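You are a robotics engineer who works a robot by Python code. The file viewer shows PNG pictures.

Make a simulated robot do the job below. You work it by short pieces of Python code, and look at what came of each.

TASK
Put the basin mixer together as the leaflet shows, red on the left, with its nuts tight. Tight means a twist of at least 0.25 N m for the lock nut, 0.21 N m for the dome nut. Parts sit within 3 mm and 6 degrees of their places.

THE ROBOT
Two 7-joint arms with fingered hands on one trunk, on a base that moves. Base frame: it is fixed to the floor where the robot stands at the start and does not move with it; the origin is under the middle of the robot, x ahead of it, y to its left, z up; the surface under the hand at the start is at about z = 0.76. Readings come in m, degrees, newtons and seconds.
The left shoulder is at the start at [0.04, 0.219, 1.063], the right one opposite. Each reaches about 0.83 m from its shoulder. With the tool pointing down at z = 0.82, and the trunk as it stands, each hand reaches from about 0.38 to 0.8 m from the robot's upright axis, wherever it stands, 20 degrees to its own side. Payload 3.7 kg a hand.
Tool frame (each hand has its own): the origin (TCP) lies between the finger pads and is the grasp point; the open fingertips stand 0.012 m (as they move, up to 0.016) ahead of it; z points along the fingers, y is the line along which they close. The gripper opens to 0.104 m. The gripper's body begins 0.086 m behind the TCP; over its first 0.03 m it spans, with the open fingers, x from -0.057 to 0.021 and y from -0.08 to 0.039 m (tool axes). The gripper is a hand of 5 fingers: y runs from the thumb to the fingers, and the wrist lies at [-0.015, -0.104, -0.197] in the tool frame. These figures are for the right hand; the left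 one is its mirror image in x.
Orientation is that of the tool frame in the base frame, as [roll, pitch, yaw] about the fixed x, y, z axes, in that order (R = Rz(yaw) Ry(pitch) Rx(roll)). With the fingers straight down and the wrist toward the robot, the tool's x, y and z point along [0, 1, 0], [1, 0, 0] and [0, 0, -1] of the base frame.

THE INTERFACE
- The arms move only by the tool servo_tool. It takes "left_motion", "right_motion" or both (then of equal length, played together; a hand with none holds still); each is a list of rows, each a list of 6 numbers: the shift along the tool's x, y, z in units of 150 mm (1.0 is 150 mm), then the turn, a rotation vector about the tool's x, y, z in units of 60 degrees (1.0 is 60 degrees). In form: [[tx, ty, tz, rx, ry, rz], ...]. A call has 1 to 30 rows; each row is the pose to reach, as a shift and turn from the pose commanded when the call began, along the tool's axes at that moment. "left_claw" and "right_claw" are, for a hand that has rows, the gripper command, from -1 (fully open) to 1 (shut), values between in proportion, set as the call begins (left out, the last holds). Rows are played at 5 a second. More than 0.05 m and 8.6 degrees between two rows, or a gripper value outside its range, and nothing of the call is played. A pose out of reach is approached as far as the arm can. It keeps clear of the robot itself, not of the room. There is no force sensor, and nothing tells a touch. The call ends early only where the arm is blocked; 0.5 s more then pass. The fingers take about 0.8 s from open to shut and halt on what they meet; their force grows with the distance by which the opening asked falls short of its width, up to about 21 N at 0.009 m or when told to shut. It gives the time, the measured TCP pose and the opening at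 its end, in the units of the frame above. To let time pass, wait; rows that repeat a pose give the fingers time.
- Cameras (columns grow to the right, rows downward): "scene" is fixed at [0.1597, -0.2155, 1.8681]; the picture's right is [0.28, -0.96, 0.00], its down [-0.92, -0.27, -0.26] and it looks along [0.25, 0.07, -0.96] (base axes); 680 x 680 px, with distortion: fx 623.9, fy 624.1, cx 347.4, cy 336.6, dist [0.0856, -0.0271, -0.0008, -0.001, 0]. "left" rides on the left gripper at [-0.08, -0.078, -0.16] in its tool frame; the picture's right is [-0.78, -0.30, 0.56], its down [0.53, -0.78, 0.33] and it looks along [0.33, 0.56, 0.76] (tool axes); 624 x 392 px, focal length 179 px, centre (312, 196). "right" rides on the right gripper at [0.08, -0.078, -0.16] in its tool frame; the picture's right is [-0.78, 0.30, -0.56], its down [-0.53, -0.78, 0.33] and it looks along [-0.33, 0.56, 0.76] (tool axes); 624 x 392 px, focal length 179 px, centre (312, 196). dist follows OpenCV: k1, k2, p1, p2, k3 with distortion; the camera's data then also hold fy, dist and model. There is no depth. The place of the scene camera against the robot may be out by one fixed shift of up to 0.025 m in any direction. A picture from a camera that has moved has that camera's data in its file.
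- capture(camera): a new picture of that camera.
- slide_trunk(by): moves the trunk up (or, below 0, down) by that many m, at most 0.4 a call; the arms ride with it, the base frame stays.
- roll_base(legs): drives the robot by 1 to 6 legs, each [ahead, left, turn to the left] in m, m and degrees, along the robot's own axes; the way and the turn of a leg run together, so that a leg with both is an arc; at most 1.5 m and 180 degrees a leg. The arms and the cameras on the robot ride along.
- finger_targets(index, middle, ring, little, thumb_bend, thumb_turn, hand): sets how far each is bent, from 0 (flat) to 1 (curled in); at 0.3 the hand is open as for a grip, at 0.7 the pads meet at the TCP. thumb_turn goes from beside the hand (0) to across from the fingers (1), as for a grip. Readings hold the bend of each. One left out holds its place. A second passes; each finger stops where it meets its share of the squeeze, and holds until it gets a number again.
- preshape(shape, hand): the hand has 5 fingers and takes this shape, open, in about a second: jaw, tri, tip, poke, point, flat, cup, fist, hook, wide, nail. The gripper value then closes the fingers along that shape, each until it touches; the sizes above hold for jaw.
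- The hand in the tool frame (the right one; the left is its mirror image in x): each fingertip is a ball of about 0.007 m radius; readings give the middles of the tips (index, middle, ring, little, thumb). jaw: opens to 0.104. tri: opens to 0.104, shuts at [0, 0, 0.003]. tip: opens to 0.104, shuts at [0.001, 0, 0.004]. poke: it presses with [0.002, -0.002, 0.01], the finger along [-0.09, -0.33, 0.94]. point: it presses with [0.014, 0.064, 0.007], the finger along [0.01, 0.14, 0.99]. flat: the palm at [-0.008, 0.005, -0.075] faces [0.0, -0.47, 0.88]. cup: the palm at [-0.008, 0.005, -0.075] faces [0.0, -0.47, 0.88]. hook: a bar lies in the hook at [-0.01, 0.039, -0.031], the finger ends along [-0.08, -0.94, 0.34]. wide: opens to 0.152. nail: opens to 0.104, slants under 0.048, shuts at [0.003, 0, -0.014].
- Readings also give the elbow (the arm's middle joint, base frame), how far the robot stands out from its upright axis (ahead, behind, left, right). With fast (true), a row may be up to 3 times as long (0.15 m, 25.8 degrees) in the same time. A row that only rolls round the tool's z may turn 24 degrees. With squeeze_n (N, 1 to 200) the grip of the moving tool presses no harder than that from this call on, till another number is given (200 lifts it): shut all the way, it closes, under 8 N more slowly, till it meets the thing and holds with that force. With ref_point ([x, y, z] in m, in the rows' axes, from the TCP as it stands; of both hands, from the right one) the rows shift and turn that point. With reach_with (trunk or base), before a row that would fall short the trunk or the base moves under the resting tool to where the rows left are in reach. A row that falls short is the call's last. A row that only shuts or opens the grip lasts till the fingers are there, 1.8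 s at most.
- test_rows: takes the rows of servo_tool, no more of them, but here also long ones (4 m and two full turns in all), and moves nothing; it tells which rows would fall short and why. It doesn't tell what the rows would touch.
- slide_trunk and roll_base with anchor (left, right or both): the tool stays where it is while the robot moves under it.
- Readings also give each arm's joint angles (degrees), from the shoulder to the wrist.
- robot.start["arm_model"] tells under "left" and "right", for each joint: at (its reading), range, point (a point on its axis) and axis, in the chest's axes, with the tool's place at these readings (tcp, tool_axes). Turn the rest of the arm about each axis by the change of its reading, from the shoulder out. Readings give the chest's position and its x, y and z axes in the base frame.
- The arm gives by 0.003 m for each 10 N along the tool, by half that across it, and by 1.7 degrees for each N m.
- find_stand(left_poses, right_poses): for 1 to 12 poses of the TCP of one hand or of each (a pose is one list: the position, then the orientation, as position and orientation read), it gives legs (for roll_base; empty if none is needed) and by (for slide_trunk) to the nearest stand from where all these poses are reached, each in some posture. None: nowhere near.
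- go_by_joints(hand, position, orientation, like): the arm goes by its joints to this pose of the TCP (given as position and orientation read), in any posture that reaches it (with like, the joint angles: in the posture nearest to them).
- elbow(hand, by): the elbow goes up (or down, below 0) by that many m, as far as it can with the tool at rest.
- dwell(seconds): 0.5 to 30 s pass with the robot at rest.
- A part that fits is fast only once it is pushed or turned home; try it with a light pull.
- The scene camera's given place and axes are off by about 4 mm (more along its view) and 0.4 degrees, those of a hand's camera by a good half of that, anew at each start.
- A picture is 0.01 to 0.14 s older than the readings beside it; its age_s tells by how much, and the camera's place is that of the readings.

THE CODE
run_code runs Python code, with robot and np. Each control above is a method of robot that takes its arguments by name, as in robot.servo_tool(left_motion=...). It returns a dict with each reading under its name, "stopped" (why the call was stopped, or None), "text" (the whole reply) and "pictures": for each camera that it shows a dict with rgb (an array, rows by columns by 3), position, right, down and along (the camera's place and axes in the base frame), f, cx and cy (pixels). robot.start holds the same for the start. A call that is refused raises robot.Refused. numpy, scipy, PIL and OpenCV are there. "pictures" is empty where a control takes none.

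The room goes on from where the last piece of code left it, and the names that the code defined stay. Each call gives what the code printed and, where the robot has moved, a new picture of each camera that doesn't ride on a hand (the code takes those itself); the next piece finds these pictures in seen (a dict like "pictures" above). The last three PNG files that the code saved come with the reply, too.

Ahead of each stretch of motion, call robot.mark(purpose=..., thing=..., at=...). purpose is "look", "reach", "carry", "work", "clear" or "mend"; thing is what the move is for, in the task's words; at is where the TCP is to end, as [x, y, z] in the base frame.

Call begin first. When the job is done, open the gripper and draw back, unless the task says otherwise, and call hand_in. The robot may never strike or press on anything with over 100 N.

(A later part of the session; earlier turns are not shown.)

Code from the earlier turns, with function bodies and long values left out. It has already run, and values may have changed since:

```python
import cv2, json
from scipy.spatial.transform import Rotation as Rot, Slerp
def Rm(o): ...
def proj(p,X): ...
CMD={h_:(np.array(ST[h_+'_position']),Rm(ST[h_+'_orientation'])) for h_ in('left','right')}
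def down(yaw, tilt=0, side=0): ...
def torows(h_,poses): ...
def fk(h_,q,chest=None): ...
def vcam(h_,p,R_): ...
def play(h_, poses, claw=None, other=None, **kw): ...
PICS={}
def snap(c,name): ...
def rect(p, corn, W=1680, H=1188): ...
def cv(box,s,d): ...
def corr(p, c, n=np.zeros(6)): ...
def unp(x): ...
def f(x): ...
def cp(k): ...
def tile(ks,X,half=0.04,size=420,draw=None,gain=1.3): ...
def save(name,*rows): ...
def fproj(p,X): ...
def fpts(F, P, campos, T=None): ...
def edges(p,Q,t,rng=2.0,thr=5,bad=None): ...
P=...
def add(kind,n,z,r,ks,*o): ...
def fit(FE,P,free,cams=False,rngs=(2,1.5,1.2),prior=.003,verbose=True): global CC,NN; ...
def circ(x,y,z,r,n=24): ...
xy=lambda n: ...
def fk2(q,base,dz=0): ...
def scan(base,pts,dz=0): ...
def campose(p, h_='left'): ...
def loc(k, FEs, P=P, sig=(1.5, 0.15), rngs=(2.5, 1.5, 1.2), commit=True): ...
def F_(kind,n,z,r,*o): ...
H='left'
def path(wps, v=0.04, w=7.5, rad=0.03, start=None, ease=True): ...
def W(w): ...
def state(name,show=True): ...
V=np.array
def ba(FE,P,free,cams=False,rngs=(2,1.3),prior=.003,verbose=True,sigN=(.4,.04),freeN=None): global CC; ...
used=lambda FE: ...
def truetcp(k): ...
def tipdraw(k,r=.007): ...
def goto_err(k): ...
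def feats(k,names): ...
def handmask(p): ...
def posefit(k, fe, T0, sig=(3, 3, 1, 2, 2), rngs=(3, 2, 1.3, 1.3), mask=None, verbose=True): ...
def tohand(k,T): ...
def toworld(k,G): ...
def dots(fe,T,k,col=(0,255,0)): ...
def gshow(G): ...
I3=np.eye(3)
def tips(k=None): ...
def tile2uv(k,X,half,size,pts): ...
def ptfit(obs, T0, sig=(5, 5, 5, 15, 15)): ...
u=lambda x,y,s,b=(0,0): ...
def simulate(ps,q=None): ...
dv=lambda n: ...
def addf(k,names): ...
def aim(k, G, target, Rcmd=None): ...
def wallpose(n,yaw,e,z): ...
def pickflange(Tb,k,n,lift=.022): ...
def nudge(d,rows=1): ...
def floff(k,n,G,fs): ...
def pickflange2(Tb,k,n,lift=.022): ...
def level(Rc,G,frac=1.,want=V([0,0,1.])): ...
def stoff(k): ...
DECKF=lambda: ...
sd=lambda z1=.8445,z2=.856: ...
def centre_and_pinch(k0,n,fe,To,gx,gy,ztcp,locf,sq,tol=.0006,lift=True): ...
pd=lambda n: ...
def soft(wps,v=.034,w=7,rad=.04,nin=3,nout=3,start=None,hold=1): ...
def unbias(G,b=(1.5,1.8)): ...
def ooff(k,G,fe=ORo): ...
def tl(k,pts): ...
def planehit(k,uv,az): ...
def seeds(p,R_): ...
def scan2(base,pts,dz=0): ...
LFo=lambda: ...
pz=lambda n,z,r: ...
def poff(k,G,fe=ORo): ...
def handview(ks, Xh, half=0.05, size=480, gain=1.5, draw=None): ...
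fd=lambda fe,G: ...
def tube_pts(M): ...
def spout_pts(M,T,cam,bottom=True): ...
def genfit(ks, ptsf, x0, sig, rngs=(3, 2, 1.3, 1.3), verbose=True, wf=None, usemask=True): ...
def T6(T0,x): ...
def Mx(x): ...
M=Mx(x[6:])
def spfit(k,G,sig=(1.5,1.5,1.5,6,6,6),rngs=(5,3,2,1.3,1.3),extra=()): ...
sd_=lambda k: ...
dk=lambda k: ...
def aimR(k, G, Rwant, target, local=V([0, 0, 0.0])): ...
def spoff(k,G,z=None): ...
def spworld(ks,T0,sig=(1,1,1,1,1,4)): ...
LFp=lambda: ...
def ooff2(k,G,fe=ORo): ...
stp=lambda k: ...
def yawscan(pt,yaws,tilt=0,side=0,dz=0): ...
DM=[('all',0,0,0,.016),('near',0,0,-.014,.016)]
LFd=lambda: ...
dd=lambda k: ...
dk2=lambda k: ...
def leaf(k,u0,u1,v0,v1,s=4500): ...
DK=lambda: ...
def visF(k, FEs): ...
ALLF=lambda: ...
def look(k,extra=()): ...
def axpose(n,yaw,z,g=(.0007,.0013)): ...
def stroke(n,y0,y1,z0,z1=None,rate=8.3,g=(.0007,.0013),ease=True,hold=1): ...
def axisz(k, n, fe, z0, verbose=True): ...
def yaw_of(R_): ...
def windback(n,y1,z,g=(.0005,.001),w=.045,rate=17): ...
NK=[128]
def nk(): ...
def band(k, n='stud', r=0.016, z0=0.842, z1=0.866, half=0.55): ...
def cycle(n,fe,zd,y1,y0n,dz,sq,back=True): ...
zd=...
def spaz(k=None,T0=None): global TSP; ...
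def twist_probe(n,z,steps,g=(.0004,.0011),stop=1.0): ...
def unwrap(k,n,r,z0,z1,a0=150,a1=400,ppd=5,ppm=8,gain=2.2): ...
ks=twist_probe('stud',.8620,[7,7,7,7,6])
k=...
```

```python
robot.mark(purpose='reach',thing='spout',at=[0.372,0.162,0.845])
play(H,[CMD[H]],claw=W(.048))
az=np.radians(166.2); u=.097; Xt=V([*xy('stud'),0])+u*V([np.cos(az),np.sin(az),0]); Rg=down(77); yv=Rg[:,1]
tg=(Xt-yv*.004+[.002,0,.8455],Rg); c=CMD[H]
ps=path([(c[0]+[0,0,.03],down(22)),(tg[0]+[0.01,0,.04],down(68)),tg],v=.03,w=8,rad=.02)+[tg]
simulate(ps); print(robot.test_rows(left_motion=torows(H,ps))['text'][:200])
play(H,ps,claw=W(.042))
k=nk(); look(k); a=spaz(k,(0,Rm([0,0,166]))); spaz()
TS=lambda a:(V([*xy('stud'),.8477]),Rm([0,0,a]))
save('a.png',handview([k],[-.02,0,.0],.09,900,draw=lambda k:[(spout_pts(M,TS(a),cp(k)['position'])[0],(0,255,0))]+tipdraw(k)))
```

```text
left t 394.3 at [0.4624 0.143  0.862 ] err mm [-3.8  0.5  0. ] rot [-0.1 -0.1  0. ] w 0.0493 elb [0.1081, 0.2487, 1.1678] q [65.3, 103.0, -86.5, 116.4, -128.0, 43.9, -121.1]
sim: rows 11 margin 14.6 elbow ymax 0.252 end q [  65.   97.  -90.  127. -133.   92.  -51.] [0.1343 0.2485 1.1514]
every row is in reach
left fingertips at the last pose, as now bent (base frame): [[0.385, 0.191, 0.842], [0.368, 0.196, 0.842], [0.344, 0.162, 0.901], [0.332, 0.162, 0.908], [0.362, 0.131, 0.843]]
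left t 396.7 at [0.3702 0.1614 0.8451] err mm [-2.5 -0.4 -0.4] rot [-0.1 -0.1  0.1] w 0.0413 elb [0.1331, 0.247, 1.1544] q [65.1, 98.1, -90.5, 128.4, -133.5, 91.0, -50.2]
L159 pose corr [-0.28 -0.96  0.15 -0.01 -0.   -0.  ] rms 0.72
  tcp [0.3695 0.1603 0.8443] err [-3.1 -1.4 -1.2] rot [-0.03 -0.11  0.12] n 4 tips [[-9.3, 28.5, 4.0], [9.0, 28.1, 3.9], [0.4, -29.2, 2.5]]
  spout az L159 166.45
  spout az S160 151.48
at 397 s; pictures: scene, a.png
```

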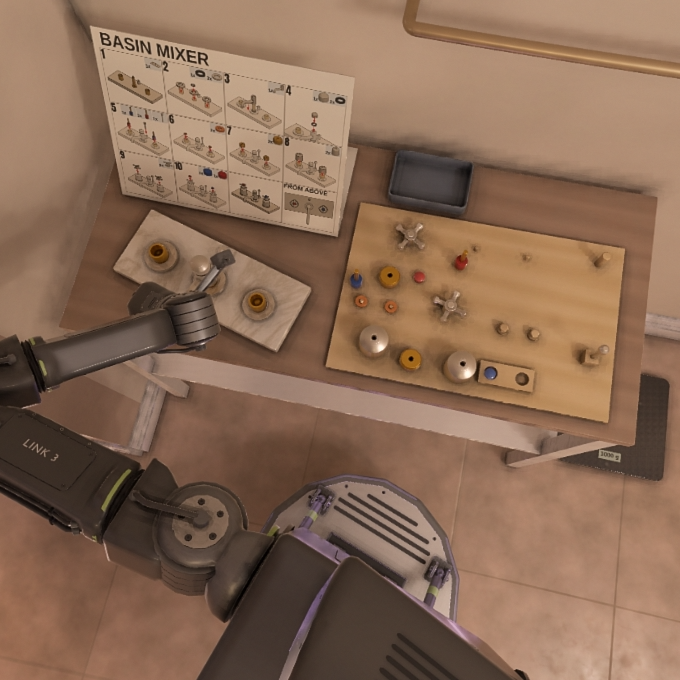

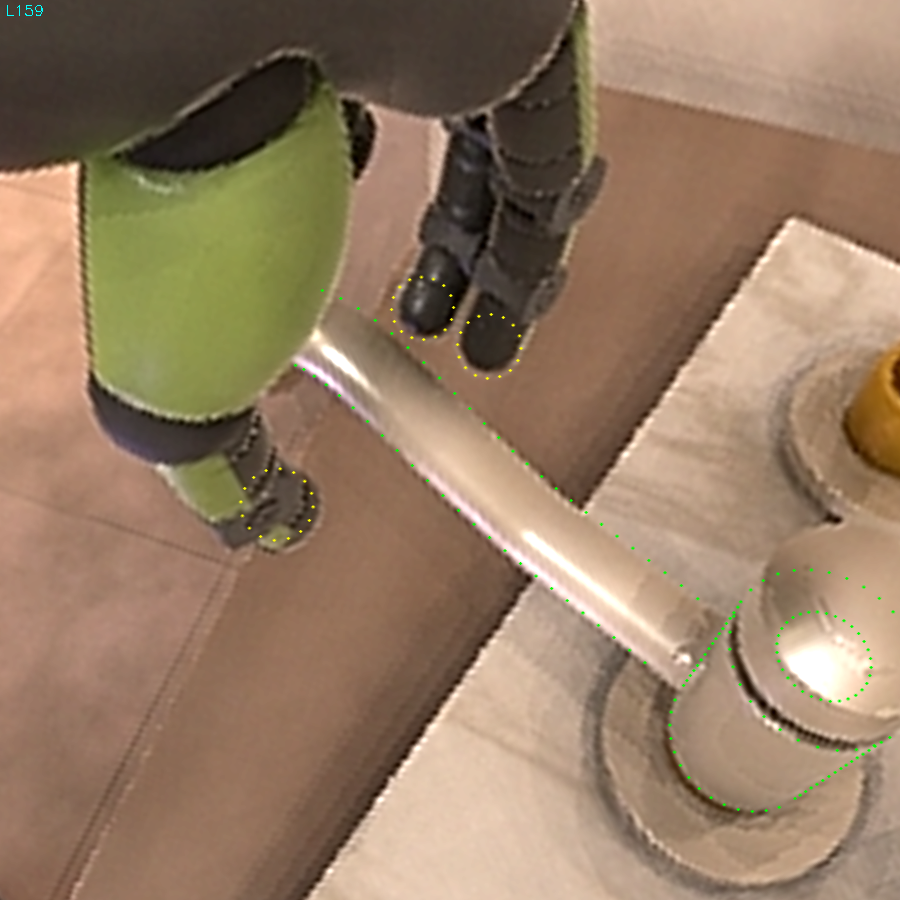

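```python
robot.mark(purpose='work',thing='spout',at=[0.368,0.148,0.845])
T=TS(a); yt=tohand(k,(T[0]+T[1]@[.097,0,-.006],I3))[0]; print(yt*1000); gap=.0283-.0065-.0085-yt[1]; print(gap)
c=CMD[H]; play(H,path([(c[0]-yv*(gap+.0045),c[1])],v=.004)+[(c[0]-yv*(gap+.0045),c[1])])
k=nk(); look(k); a=spaz(k,(0,Rm([0,0,166])))
save('a.png',handview([k],[-.02,0,.0],.09,900,draw=lambda k:[(spout_pts(M,TS(a),cp(k)['position'])[0],(0,255,0))]+tipdraw(k)))
```

```text
[-0.7844  5.237   2.5917]
0.00806301324522594
left t 398.4 at [0.3676 0.1496 0.8467] err mm [-2.2  0.1  1.2] rot [-0.1  0.  -0. ] w 0.0429 elb [0.1393, 0.2444, 1.1538] q [65.0, 96.9, -90.0, 129.8, -133.2, 93.0, -48.6]
L160 pose corr [-1.24 -0.74 -0.12 -0.01  0.    0.01] rms 0.76
  tcp [0.3675 0.1492 0.8453] err [-2.4 -0.3 -0.2] rot [-0.13 -0.06 -0.09] n 4 tips [[-8.8, 28.3, 3.7], [9.5, 29.7, 4.1], [0.4, -29.2, 2.5]]
  spout az L160 167.3
at 398 s; pictures: scene, a.png
```

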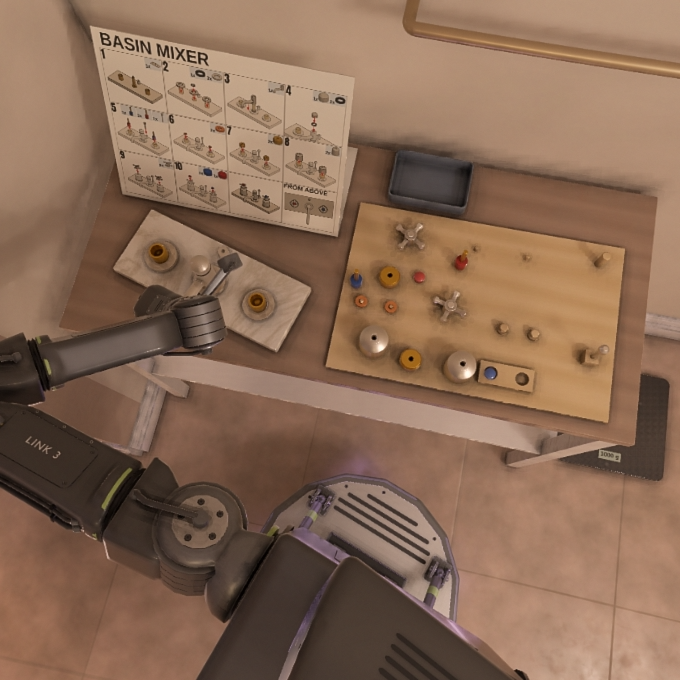

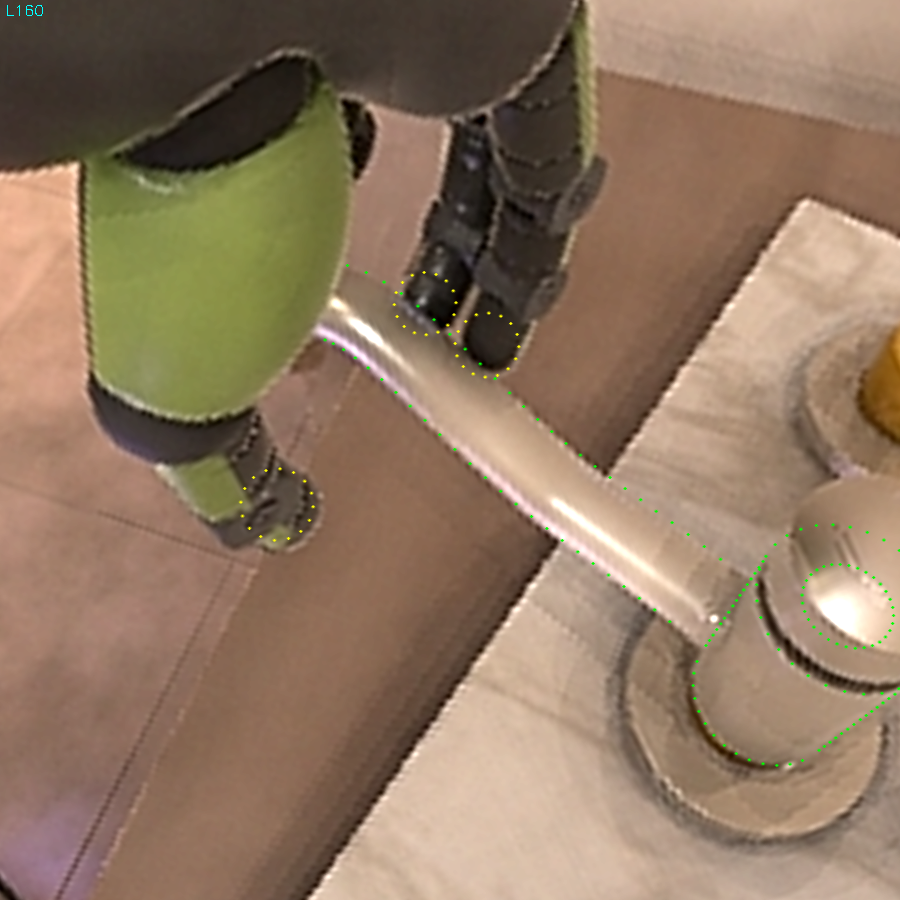

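```python
c=CMD[H]; play(H,[(c[0]-yv*d_,c[1]) for d_ in (.002,.0043,.0043)])
k=nk(); look(k); a=spaz(k,(0,Rm([0,0,169])))
save('a.png',handview([k],[-.02,0,.0],.09,900,draw=lambda k:[(spout_pts(M,TS(a),cp(k)['position'])[0],(0,255,0))]+tipdraw(k)))
```

```text
left t 399.2 at [0.3652 0.1484 0.8462] err mm [-3.7  3.1  0.7] rot [-0.1 -0.1  0.1] w 0.0424 elb [0.1388, 0.2476, 1.1517] q [64.9, 96.6, -90.0, 130.3, -133.3, 93.5, -47.9]
L161 pose corr [-0.8  -0.81  0.47 -0.   -0.    0.  ] rms 0.65
  tcp [0.3668 0.1464 0.8451] err [-2.1  1.1 -0.4] rot [-0.05 -0.22  0.04] n 4 tips [[-8.8, 28.3, 3.7], [8.9, 28.4, 4.0], [0.4, -29.2, 2.5]]
  spout az L161 169.05
at 399 s; pictures: scene, a.png
```

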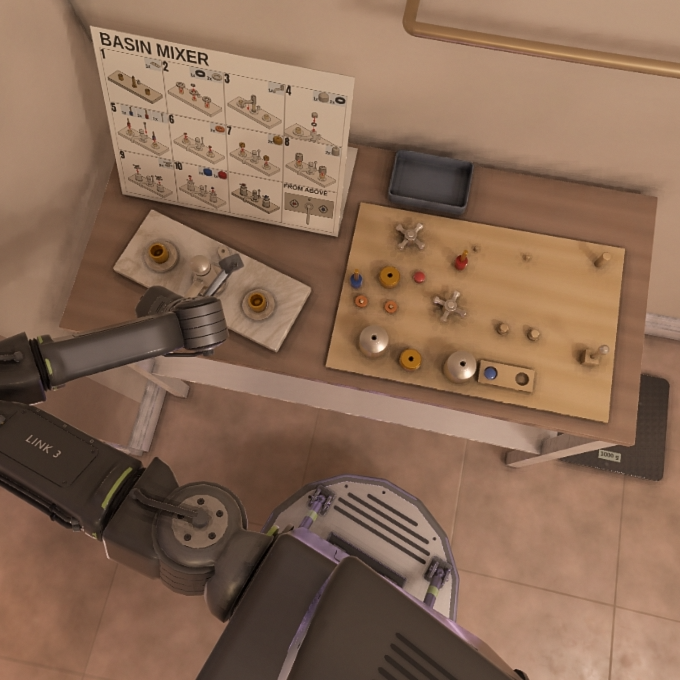

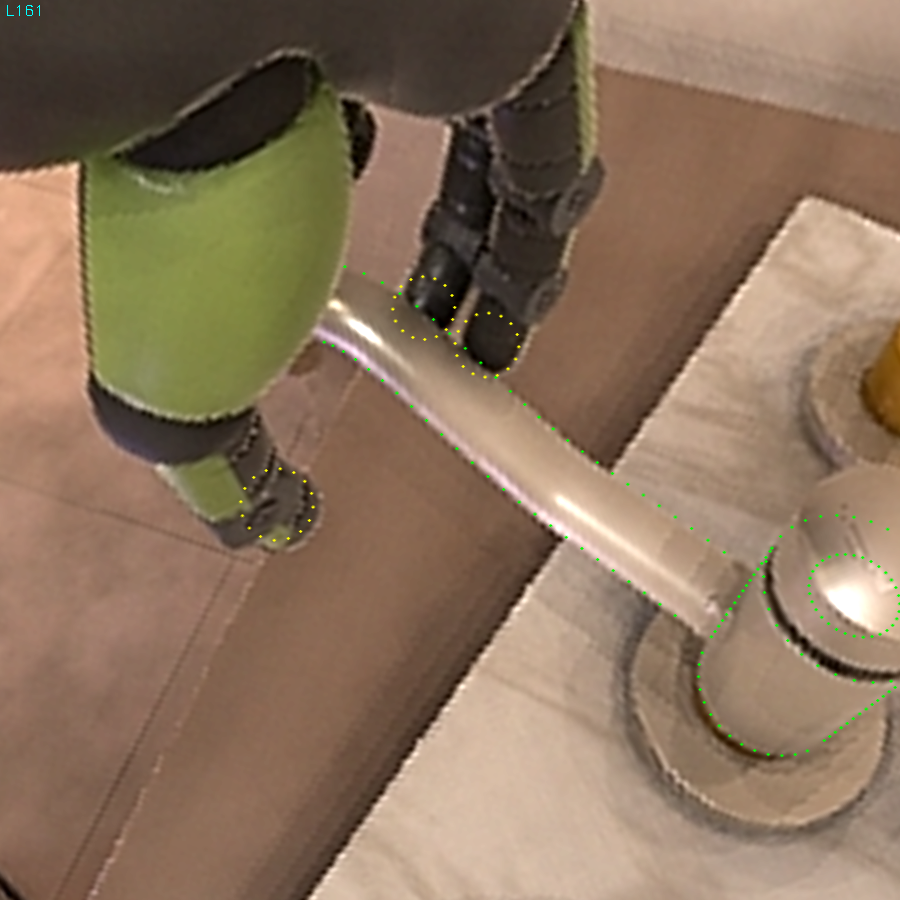

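```python
c=CMD[H]; play(H,[(c[0]-yv*.0015,c[1])]*2)
robot.mark(purpose='reach',thing='dome nut',at=[0.4658,0.1425,0.863])
tg=axpose('stud',75,.8635,(.0004,.0011)); c=CMD[H]
ps=path([(c[0]+yv*.010+[0,0,.006],c[1]),(c[0]+yv*.010+[.01,0,.045],c[1]),(tg[0]+[0,0,.032],tg[1]),tg],v=.03,rad=.015)+[tg]
play(H,ps,claw=W(.046))
k=nk(); look(k); zz=axisz(k,'stud',DM,.8666); gshow(tohand(k,(V([*xy('stud'),zz]),I3))); spaz()
save('a.png',handview([k],[0,0,.003],.04,600))
```

```text
left t 399.8 at [0.3654 0.1468 0.8457] err mm [-3.1  2.9  0.2] rot [-0.  -0.1 -0. ] w 0.0415 elb [0.1397, 0.2462, 1.1506] q [64.9, 96.4, -90.0, 130.5, -133.3, 93.8, -47.7]
left t 402.1 at [0.4645 0.1428 0.8641] err mm [-2.9  0.3  0.6] rot [-0.3 -0.1 -0. ] w 0.0453 elb [0.2016, 0.2242, 1.1332] q [67.1, 84.0, -82.2, 112.2, -130.2, 95.4, -59.6]
L162 pose corr [-0.34 -2.11  0.91 -0.01  0.01 -0.01] rms 0.81
  tcp [0.4657 0.1414 0.8633] err [-1.8 -1.  -0.2] rot [-0.18 -0.07  0.  ] n 2 tips [[-8.1, 29.6, 3.6], [9.1, 29.7, 4.0], [-0.8, -31.3, 3.2]]
  height L162 866.97 [-0.02  0.01]
  in hand mm [ 0.19  1.07 -3.63] axis [-0.11 -0.15]
  spout az S163 170.43
at 402 s; pictures: scene, a.png
```

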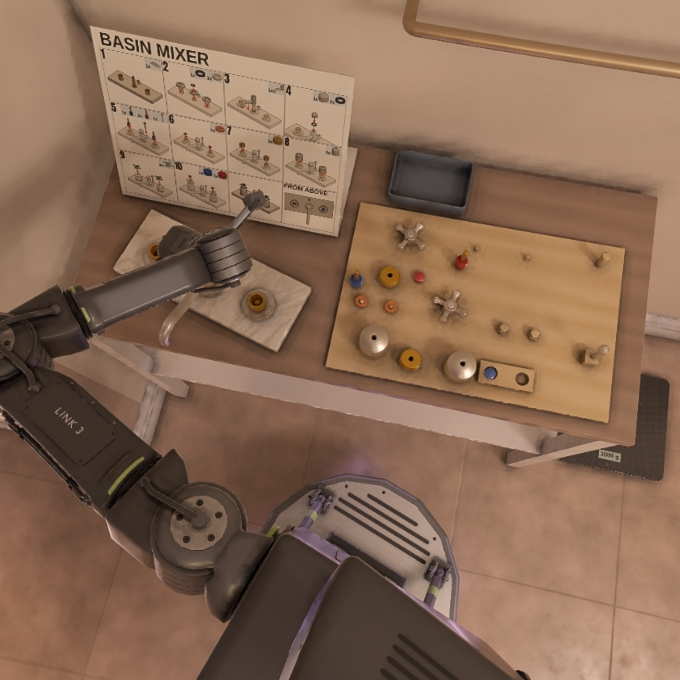

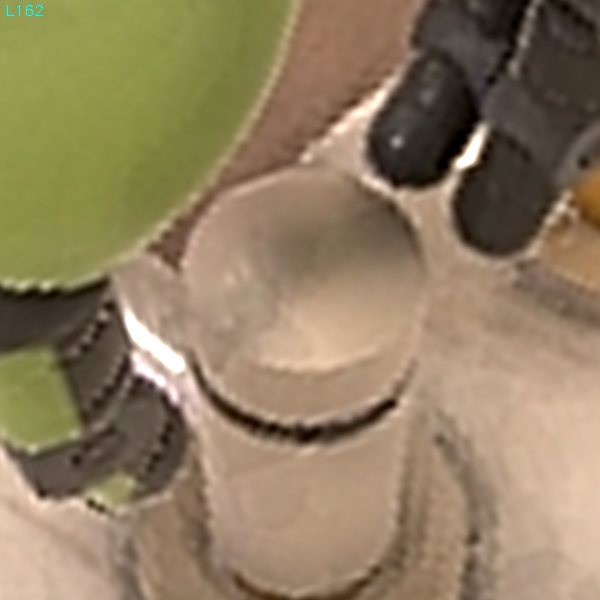

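```python
robot.mark(purpose='work',thing='dome nut',at=[0.4658,0.1425,0.863])
play(H,[CMD[H]],claw=1,squeeze_n=200); k0=nk(); look(k0)
c=CMD[H]; play(H,[(c[0]+[0,0,z_],c[1]) for z_ in (-.004,-.007,-.007)]); k=nk(); look(k)
for kk in (k0,k): zz=axisz(kk,'stud',DM,.8666); gshow(tohand(kk,(V([*xy('stud'),.8668]),I3)))
save('a.png',handview([k0,k],[0,0,.003],.04,600))
```

```text
left t 403.4 at [0.4651 0.1433 0.8643] err mm [-2.3  0.8  0.8] rot [-0.2 -0.1  0.1] w 0.0266 elb [0.2016, 0.2242, 1.1332] q [67.1, 84.0, -82.2, 112.1, -130.2, 95.4, -59.6]
L163 pose corr [-0.75 -1.52  0.56 -0.01  0.01 -0.02] rms 0.68
  tcp [0.4658 0.142  0.8634] err [-1.7 -0.5 -0.1] rot [-0.14 -0.12  0.08] n 2 tips [[-9.2, 19.0, 3.9], [8.9, 19.3, 3.9], [-0.1, -20.7, 3.0]]
left t 404.3 at [0.4645 0.1426 0.8617] err mm [-2.9  0.1  5.2] rot [-0.1 -0.4  0.2] w 0.0238 elb [0.1998, 0.226, 1.1287] q [66.7, 83.7, -82.3, 112.0, -130.7, 95.1, -59.1]
L164 pose corr [-1.47 -0.51 -0.09 -0.01  0.01 -0.02] rms 0.7
  tcp [0.4658 0.141  0.8616] err [-1.6 -1.4  5.1] rot [ 0.01 -0.44  0.23] n 2 tips [[-9.6, 17.5, 3.3], [8.5, 20.4, 2.8], [-0.9, -18.4, 2.7]]
  height L163 867.18 [-0.02 -0.  ]
  in hand mm [ 0.14  0.54 -3.39] axis [-0.15 -0.1 ]
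  height L164 867.04 [-0.03 -0.01]
  in hand mm [ 0.38  1.45 -5.21] axis [-0.42  0.12]
at 404 s; pictures: scene, a.png
```

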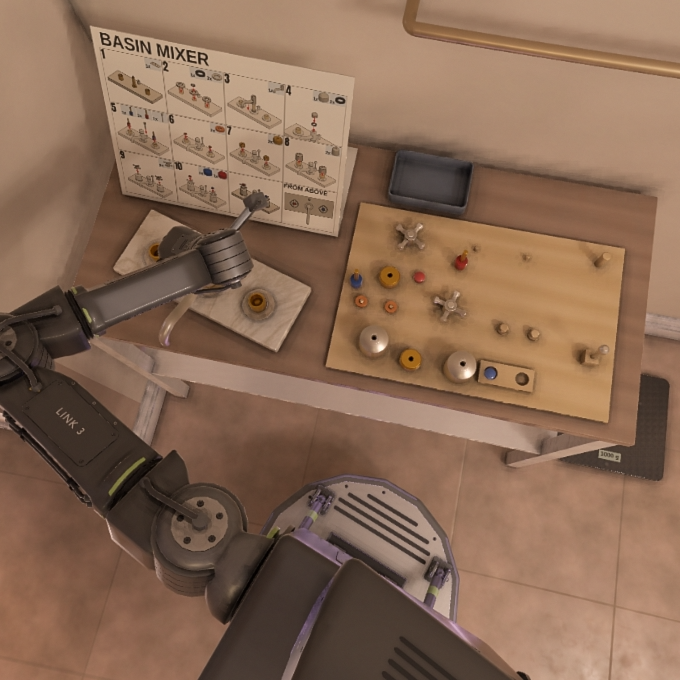

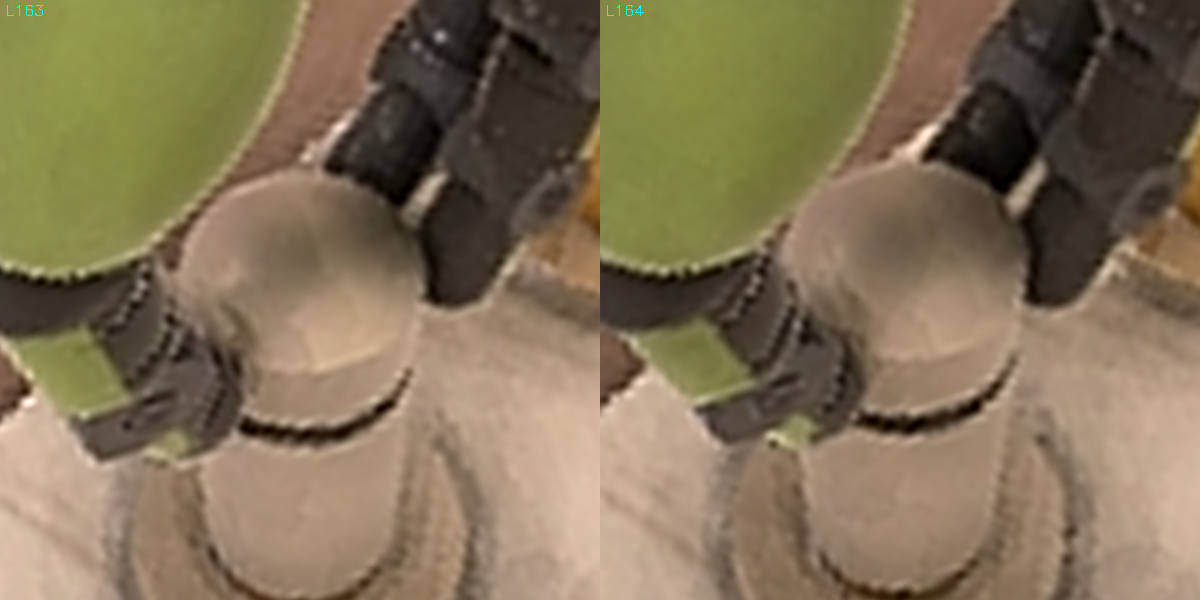

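```python
play(H,[axpose('stud',75,.8620,(.0004,.0011))]+stroke('stud',75,50,.8620,g=(.0004,.0011),rate=6,hold=0))
k=nk(); look(k); gshow(tohand(k,(V([*xy('stud'),.8668]),I3))); axisz(k,'stud',DM,.8666); spaz()
save('a.png',handview([k0,k],[0,0,.003],.04,600))
```

```text
left t 406.0 at [0.4638 0.1429 0.8622] err mm [-3.1  0.6  0.2] rot [-0.1 -0.3  0.3] w 0.0229 elb [0.1612, 0.2384, 1.1483] q [64.3, 92.3, -82.8, 118.1, -136.3, 77.5, -78.4]
L165 pose corr [-0.39  0.08 -0.04 -0.    0.   -0.01] rms 0.31
  tcp [0.465  0.1413 0.8624] err [-1.9 -1.   0.4] rot [-0.02 -0.22  0.31] n 2 tips [[-9.6, 17.5, 3.3], [10.2, 19.3, 4.2], [-6.1, -17.5, 3.2]]
  in hand mm [ 0.16  1.43 -4.42] axis [-0.19  0.13]
  height L165 866.93 [-0. -0.]
  spout az S166 168.76
at 406 s; pictures: scene, a.png
```

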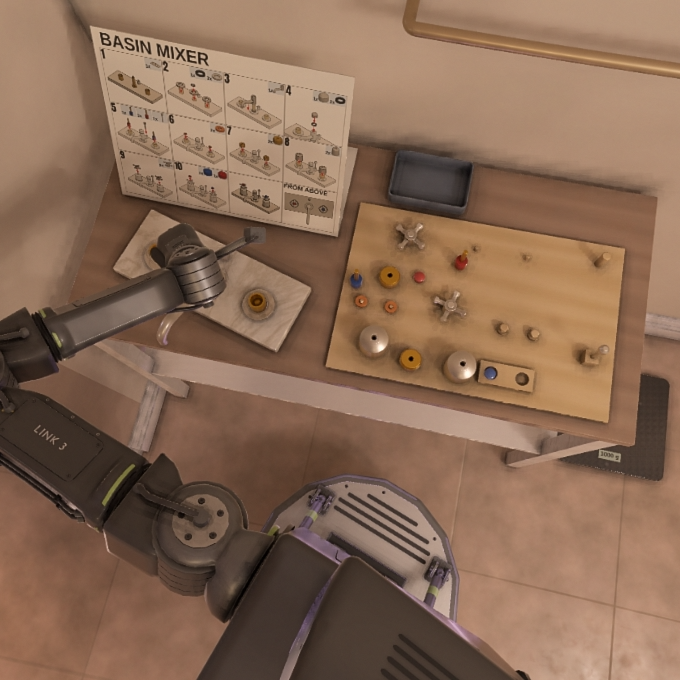

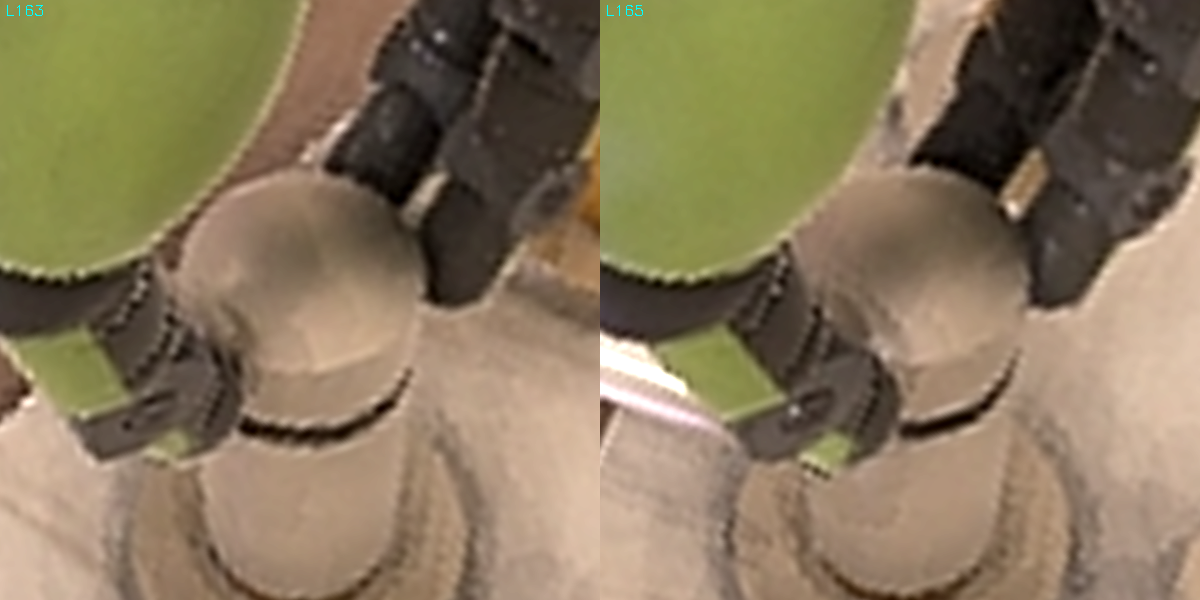

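```python
play(H,[axpose('stud',46,.8620,(-.0011,.0011)),axpose('stud',42,.8620,(-.0026,.0011))])
k=nk(); look(k); gshow(tohand(k,(V([*xy('stud'),.8668]),I3))); axisz(k,'stud',DM,.8666); spaz(k,(0,Rm([0,0,169])))
save('a.png',handview(['L165',k],[0,0,.003],.04,600))
```

```text
left t 406.8 at [0.4623 0.1441 0.8637] err mm [-2.4 -0.4  1.7] rot [-0.2 -0.3  0.1] w 0.0228 elb [0.1486, 0.2428, 1.1565] q [63.3, 95.5, -83.2, 119.0, -137.0, 69.9, -85.3]
L166 pose corr [ 0.58 -0.83 -0.41 -0.01 -0.    0.01] rms 0.5
  tcp [0.4633 0.1428 0.8622] err [-1.4 -1.8  0.2] rot [-0.16 -0.2   0.02] n 2 tips [[-10.4, 19.1, 4.4], [10.3, 18.8, 2.9], [0.0, -17.1, 3.0]]
  in hand mm [-1.82  1.66 -4.6 ] axis [-0.25  0.04]
  height L166 866.96 [-0.    0.01]
  spout az L166 168.51
at 407 s; pictures: scene, a.png
```

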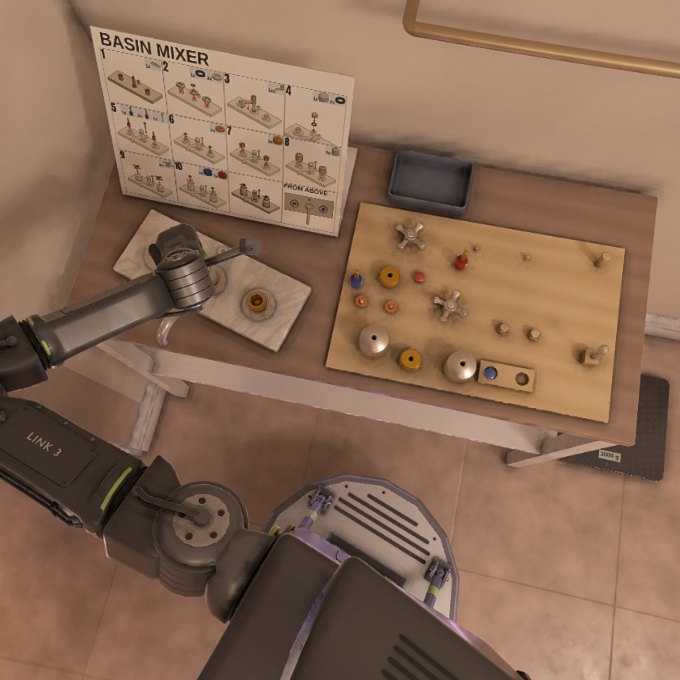

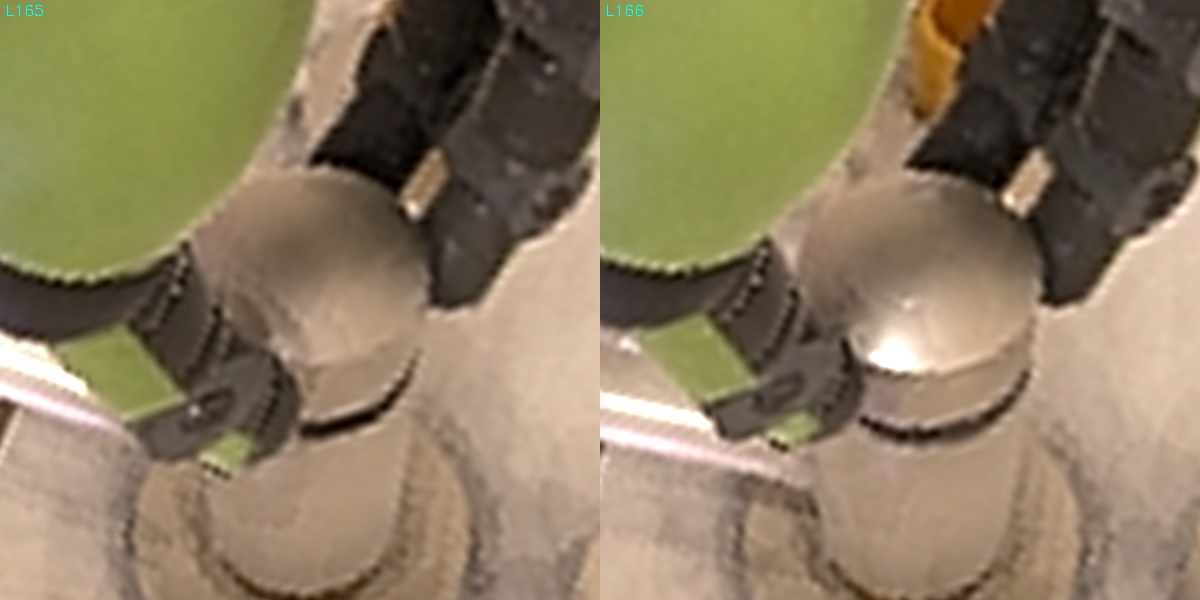

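```python
def jac(q):
    p0,R0,_=fk(H,np.array(q,float)); J=[]
    for i in range(7):
        d=np.array(q,float); d[i]+=.01; p1,R1,_=fk(H,d); J.append(np.r_[R0.T@(p1-p0),R0.T@Rot.from_matrix(R1@R0.T).as_rotvec()]/np.radians(.01))
    return np.array(J).T
for k in ('L158','L164','L165'):
    q=PICS[k]['st']['left_joint angles']; print(k,q); print(jac(q).round(3))
dq=np.radians(V([0.1,-0.3,-0.1,0.5,-0.4,0.1,1.0])); d=jac(PICS['L158']['st']['left_joint angles'])@dq; print(d[:3]*1000,np.degrees(d[3:]))
for k in ['L%d'%i for i in range(148,167)]:
    e,Re=goto_err(k); R_=PICS[k]['cmd'][H][1]; print(k,'yaw',round(yaw_of(R_)),'e tool',(R_.T@(e+[.0018,.0005,0])*1000).round(1),'rot tool',(R_.T@Rot.from_matrix(Re).as_rotvec(degrees=True)).round(2),'thumb x',round(PICS[k]['st']['left_fingertips'][4][0]*1000,1))
```

```text
L158 [65.4, 102.7, -86.6, 116.9, -128.4, 44.0, -120.1]
[[-0.122  0.485 -0.108 -0.402 -0.102  0.191 -0.035]
 [ 0.255 -0.063  0.284 -0.217 -0.113 -0.091  0.012]
 [-0.324 -0.127 -0.374 -0.     0.052  0.063 -0.009]
 [-0.906 -0.187 -0.967  0.176  0.601  0.502  0.   ]
 [-0.424  0.381 -0.233 -0.327 -0.711  0.691 -0.602]
 [ 0.008 -0.905  0.101  0.928 -0.365 -0.521 -0.799]]
L164 [66.7, 83.7, -82.3, 112.0, -130.7, 95.1, -59.1]
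[[-0.289  0.277 -0.274  0.007  0.116  0.189 -0.035]
 [ 0.004  0.41  -0.01  -0.338 -0.165  0.109  0.012]
 [-0.325 -0.119 -0.293 -0.009  0.096 -0.043 -0.009]
 [-0.013 -0.403  0.087  0.277  0.855 -0.514  0.   ]
 [-1.     0.007 -0.995 -0.02   0.462  0.685 -0.602]
 [-0.002 -0.915 -0.046  0.961 -0.237 -0.516 -0.799]]
L165 [64.3, 92.3, -82.8, 118.1, -136.3, 77.5, -78.4]
[[-0.258  0.42  -0.26  -0.149  0.036  0.216 -0.035]
 [ 0.124  0.261  0.13  -0.362 -0.184  0.049  0.012]
 [-0.324 -0.129 -0.334 -0.006  0.1   -0.009 -0.009]
 [-0.431 -0.395 -0.463  0.292  0.956 -0.201  0.   ]
 [-0.902  0.19  -0.886 -0.136  0.026  0.782 -0.602]
 [-0.002 -0.899  0.016  0.947 -0.291 -0.59  -0.799]]
[-5.6409 -0.772   0.3382] [-0.0399 -0.5454  0.0218]
L148 yaw 85 e tool [0.7 0.  0.5] rot tool [ 0.27  0.02 -0.24] thumb x -2.3
L149 yaw 45 e tool [0.9 0.4 0.7] rot tool [-0.29  0.11 -0.26] thumb x -1.2
L150 yaw -2 e tool [7.1 2.6 0.4] rot tool [-0.35  0.35 -0.09] thumb x 13.0
L151 yaw 50 e tool [ 0.7 -0.2  0.4] rot tool [-0.17 -0.3  -0.07] thumb x 0.9
L152 yaw 50 e tool [ 1.3 -0.2  0.7] rot tool [-0.21 -0.17  0.06] thumb x -1.1
L153 yaw 44 e tool [1.6 0.4 0.6] rot tool [-0.24 -0.08 -0.18] thumb x -1.5
L154 yaw 38 e tool [1.1 0.5 0.1] rot tool [-0.24 -0.08 -0.46] thumb x -3.0
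L155 yaw 32 e tool [-0.6  0.6  0.3] rot tool [-0.2  -0.23 -0.21] thumb x -3.0
L156 yaw 25 e tool [-1.8  0.2  0.1] rot tool [-0.18 -0.43 -0.13] thumb x -2.6
L157 yaw 18 e tool [-2.1  0.3  0.5] rot tool [-0.17 -0.13 -0.33] thumb x -3.9
L158 yaw 11 e tool [-7.3  0.2  0.4] rot tool [-0.17 -0.56  0.03] thumb x 0.9
L159 yaw 77 e tool [ 1.1 -1.2  1.2] rot tool [ 0.   -0.11 -0.12] thumb x 0.4
L160 yaw 77 e tool [0.6 0.  0.2] rot tool [ 0.11 -0.09  0.09] thumb x 0.4
L161 yaw 77 e tool [0.6 1.5 0.4] rot tool [-0.   -0.23 -0.04] thumb x 0.4
L162 yaw 75 e tool [-0.2 -0.5  0.2] rot tool [ 0.15 -0.11 -0.  ] thumb x -0.8
L163 yaw 75 e tool [-0.1  0.   0.1] rot tool [ 0.1  -0.15 -0.08] thumb x -0.1
L164 yaw 75 e tool [-0.4 -0.8 -5.1] rot tool [-0.12 -0.42 -0.23] thumb x -0.9
L165 yaw 50 e tool [-0.2 -0.4 -0.4] rot tool [-0.13 -0.19 -0.31] thumb x -6.1
L166 yaw 42 e tool [-1.2 -0.5 -0.2] rot tool [-0.04 -0.25 -0.02] thumb x 0.0
at 407 s; pictures: none, as the robot has not moved
```

```python
robot.mark(purpose='clear',thing='dome nut',at=[0.468,0.135,0.905])
play(H,[CMD[H]],claw=W(.048),squeeze_n=200)
robot.mark(purpose='reach',thing='red cartridge',at=[0.6287,-0.2904,0.795])
c=CMD[H]; Rg=down(15); tg=(V([.6305,-.2895,.853]),Rg)
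ps=path([(c[0]+[0,0,.05],c[1]),(V([.53,-.10,.92]),down(28)),(V([.62,-.275,.885]),Rg),tg],v=.045,rad=.04)+[tg]
simulate(ps); play(H,ps,claw=W(.044))
k=nk(); state(k); snap('scene','S%d'%NK[0]); print(k,spaz())
CR=[('all',0,0,0,.0105),('cyl',0,0,-.02,.0105,-.002),('cyl',0,0,.008,.0039,.035),('far',0,0,.038,.0039)]
save('a.png',handview([k],[0,0,.045],.06,700),PICS[k]['rgb'])
save('b.png',tile(['L117','L118','L55','L87'],[*xy('cR'),.80],half=.04,size=400),tile(['L103','L104','L123','L105'],[*xy('vR'),.805],half=.025,size=400,gain=2),tile(['L103','L104','L105','L101'],[*xy('cB'),.80],half=.04,size=400))
```

```text
left t 408.3 at [0.4622 0.1467 0.8629] err mm [-2.5  2.2  0.9] rot [-0.1 -0.1  0. ] w 0.0484 elb [0.1413, 0.246, 1.1579] q [63.3, 95.9, -83.2, 119.0, -136.9, 69.5, -85.7]
sim: rows 15 margin 16.8 elbow ymax 0.247 end q [  74.   20.  -83.   72. -141.   82.  -97.] [ 0.3841 -0.0456  1.0688]
left t 412.1 at [ 0.6268 -0.2878  0.8529] err mm [-3.7  1.7 -0.1] rot [0.1 0.1 0. ] w 0.044 elb [0.381, -0.0404, 1.0724] q [74.1, 21.7, -82.3, 73.7, -141.4, 82.2, -96.2]
L167 cam-tcp [ 0.6282 -0.2887  0.852 ] minus cmd [-2.3  0.8 -1. ] rot [ 0.11  0.05 -0.11] 
  tips [[-9.1, 29.0, 3.5], [8.8, 28.8, 3.0], [0.6, -30.1, 2.7]] [0.53, 0.53, 0.95, 0.96, 0.53, 1.0] 0.044
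  spout az S168 169.17
L167 169.17131823362374
at 412 s; pictures: scene, a.png, b.png
```

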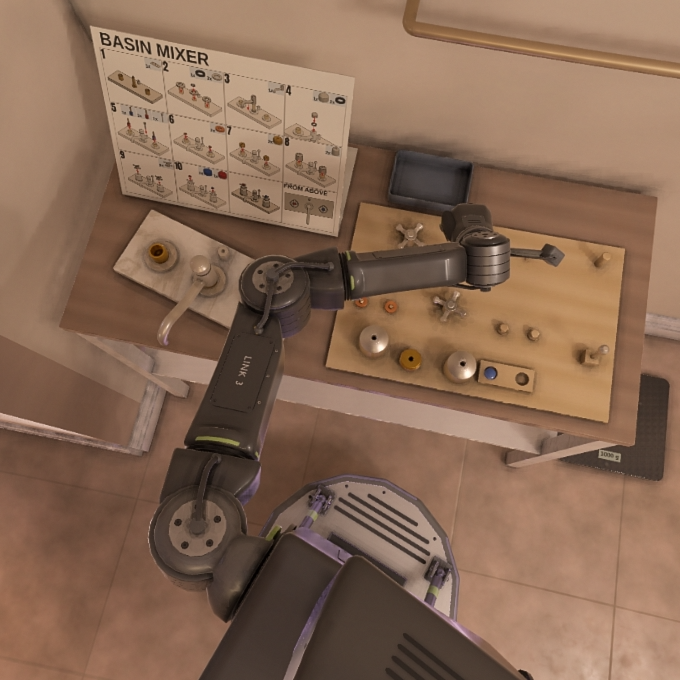

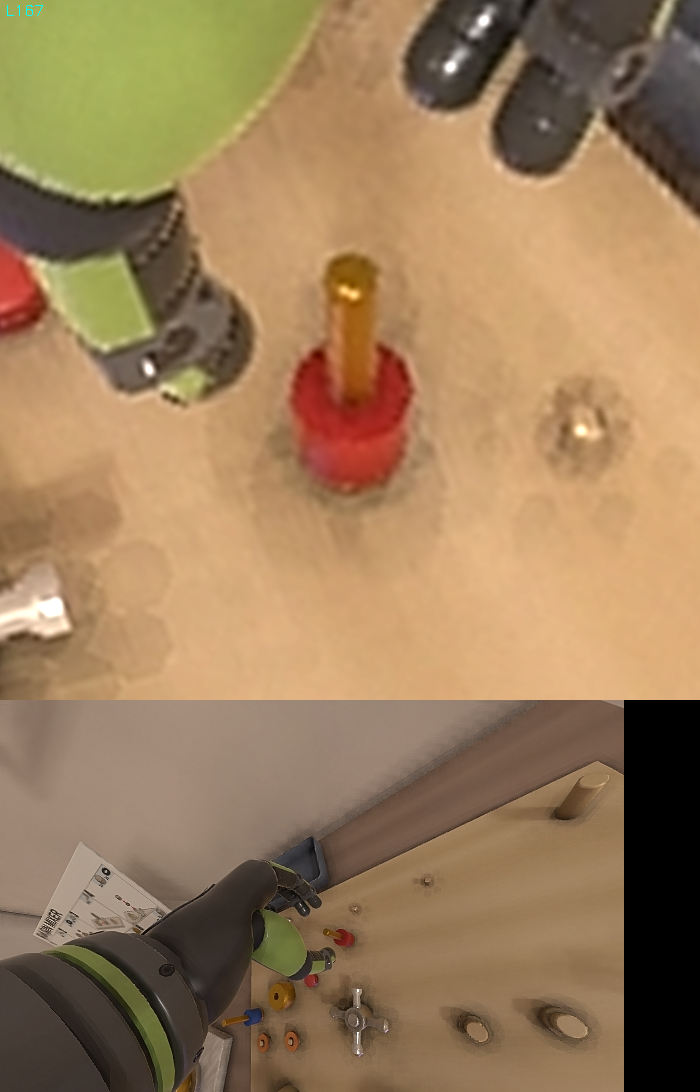

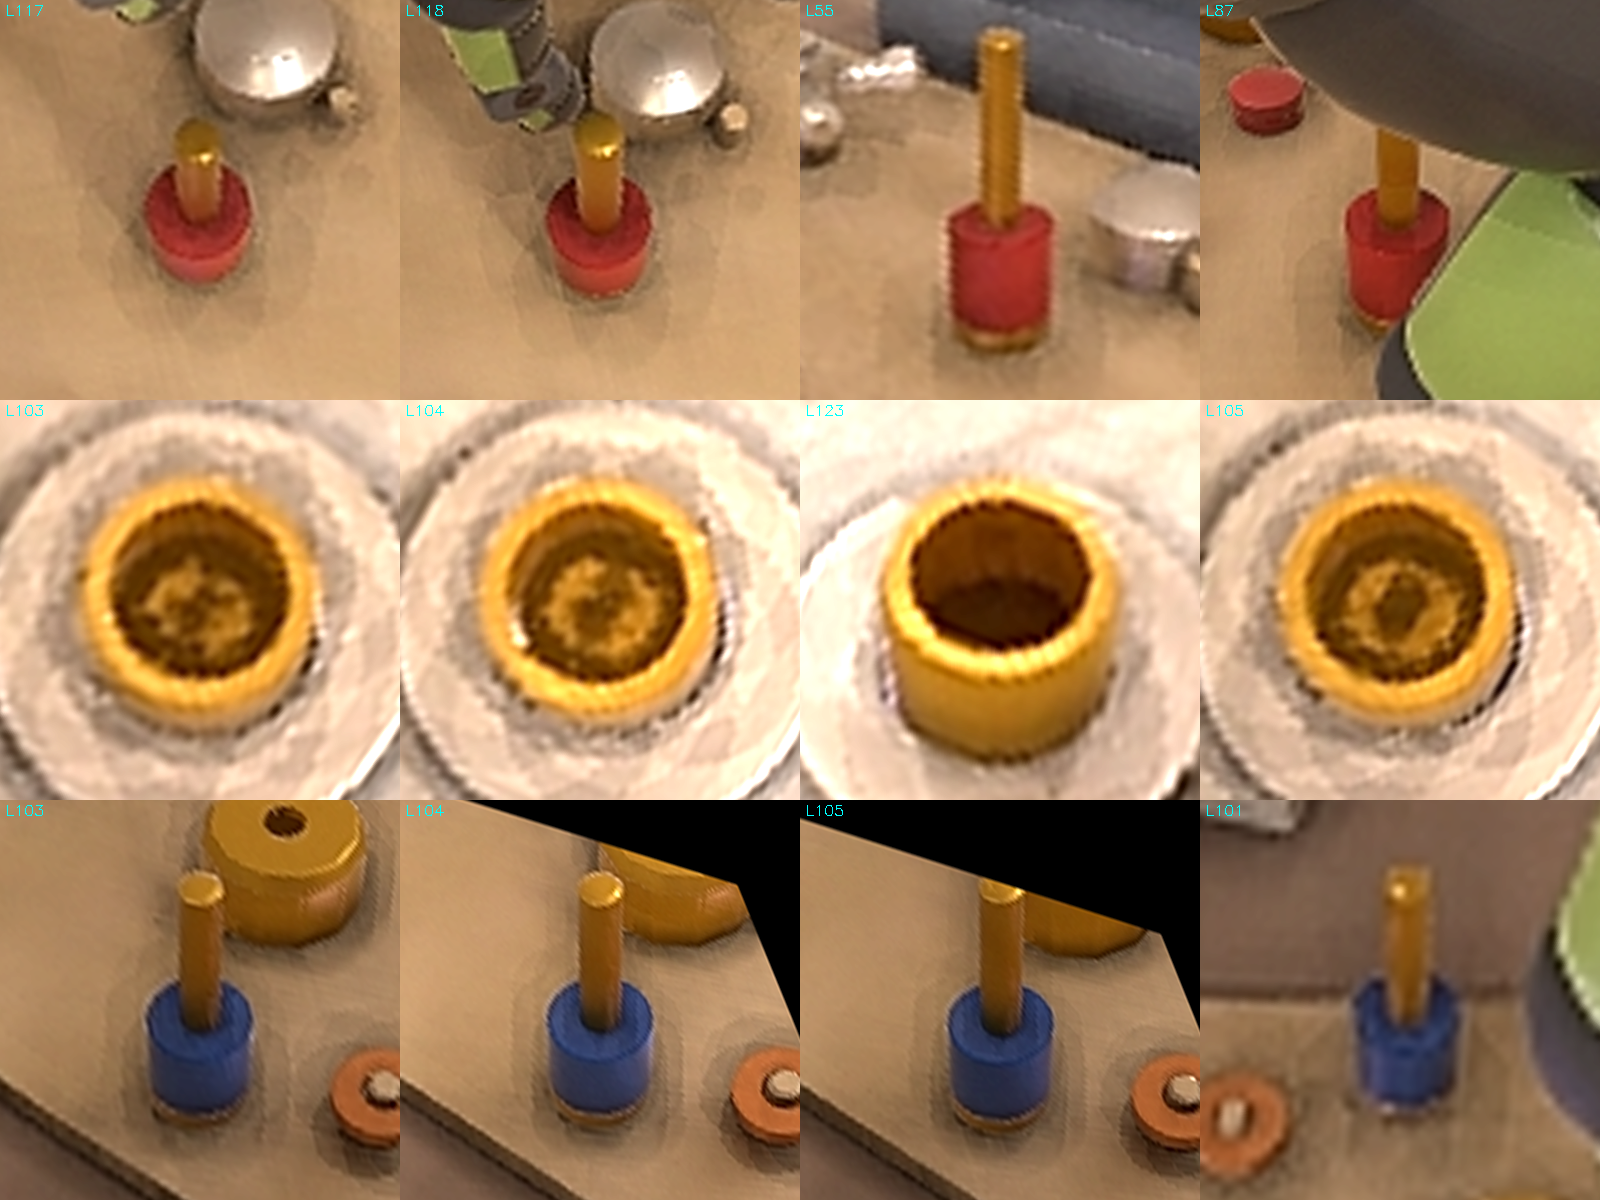

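```python
k=k; loc(k,[F_('all','p2','p_z','p_r'),F_('all','p1','p_z','p_r')]+feats('',['wA','wB'])+feats('',['nutA'])[1:],sig=(1.2,.08))
P.update(c_z=.7935,c_z0=.7715,st_z=.8315,v_fz=.7945,c_r=.0105)
kr=['L117','L118','L119',k,'L55','L56']; kb=['L103','L104',k]
FE=[]
for n,kk in (('cR',kr),('cB',kb)):
    FE+=[(F_('all',n,'c_z','c_r'),kk),(F_('cyl',n,.774,'c_r',.790),kk),(F_('near',n,'c_z0','c_r'),kk),(F_('cyl',n,.803,'st_r',.828),kk),(F_('far',n,'st_z','st_r'),kk)]
FE+=[(F_('far','vR','v_fz','v_ri'),['L123','L127','L129']),(F_('far','vL','v_fz','v_ri'),['L123','L127','L129'])]
ba(FE,P,['cRx','cRy','cBx','cBy','c_z','c_z0','c_r','st_r','st_z','v_fz'],rngs=(3,2,1.3))
hb=P['c_z']-.7685; hs=P['st_z']-P['c_z']
CR=[('all',0,0,0,P['c_r']),('cyl',0,0,-.020,P['c_r'],-.003),('near',0,0,P['c_z0']-P['c_z'],P['c_r']),('cyl',0,0,.009,P['st_r'],.034),('far',0,0,hs,P['st_r'])]
Tc=posefit(k,CR,(V([*xy('cR'),P['c_z']]),I3),sig=(1,1,.3,.5,.5)); gshow(tohand(k,Tc))
wd=lambda fe,T:(lambda k:[(fpts(F,P,cp(k)['position'],T)[0],(0,255,0)) for F in fe])
save('a.png',np.hstack([tile([kk],[*xy('cR'),.80],half=.04,size=450,draw=wd(CR,Tc)(kk)) for kk in ('L118',k,'L55')]))
```

```text
L167 pose corr [ 0.47 -0.14 -0.33 -0.02  0.    0.03] rms 0.94
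{'L103': 0.19, 'L104': 0.21, 'L117': 0.3, 'L118': 0.52, 'L119': 0.6, 'L123': 0.16, 'L127': 0.12, 'L129': 0.26, 'L167': 0.22, 'L55': 0.52, 'L56': 0.16} 
 {'cRx': 628.1, 'cRy': -290.3, 'cBx': 540.0, 'cBy': -114.5, 'c_z': 794.6, 'c_z0': 770.0, 'c_r': 10.6, 'st_r': 4.0, 'st_z': 834.0, 'v_fz': 792.8}
 fit L167 d [-0.08  0.14 -0.02  0.6  -0.3 ] sd [0.14 0.18 0.29 0.26 0.24] med 0.19 n 92
  in hand mm [-1.17 -0.88 57.15] axis [-0.39 -0.47]
at 412 s; pictures: a.png
```

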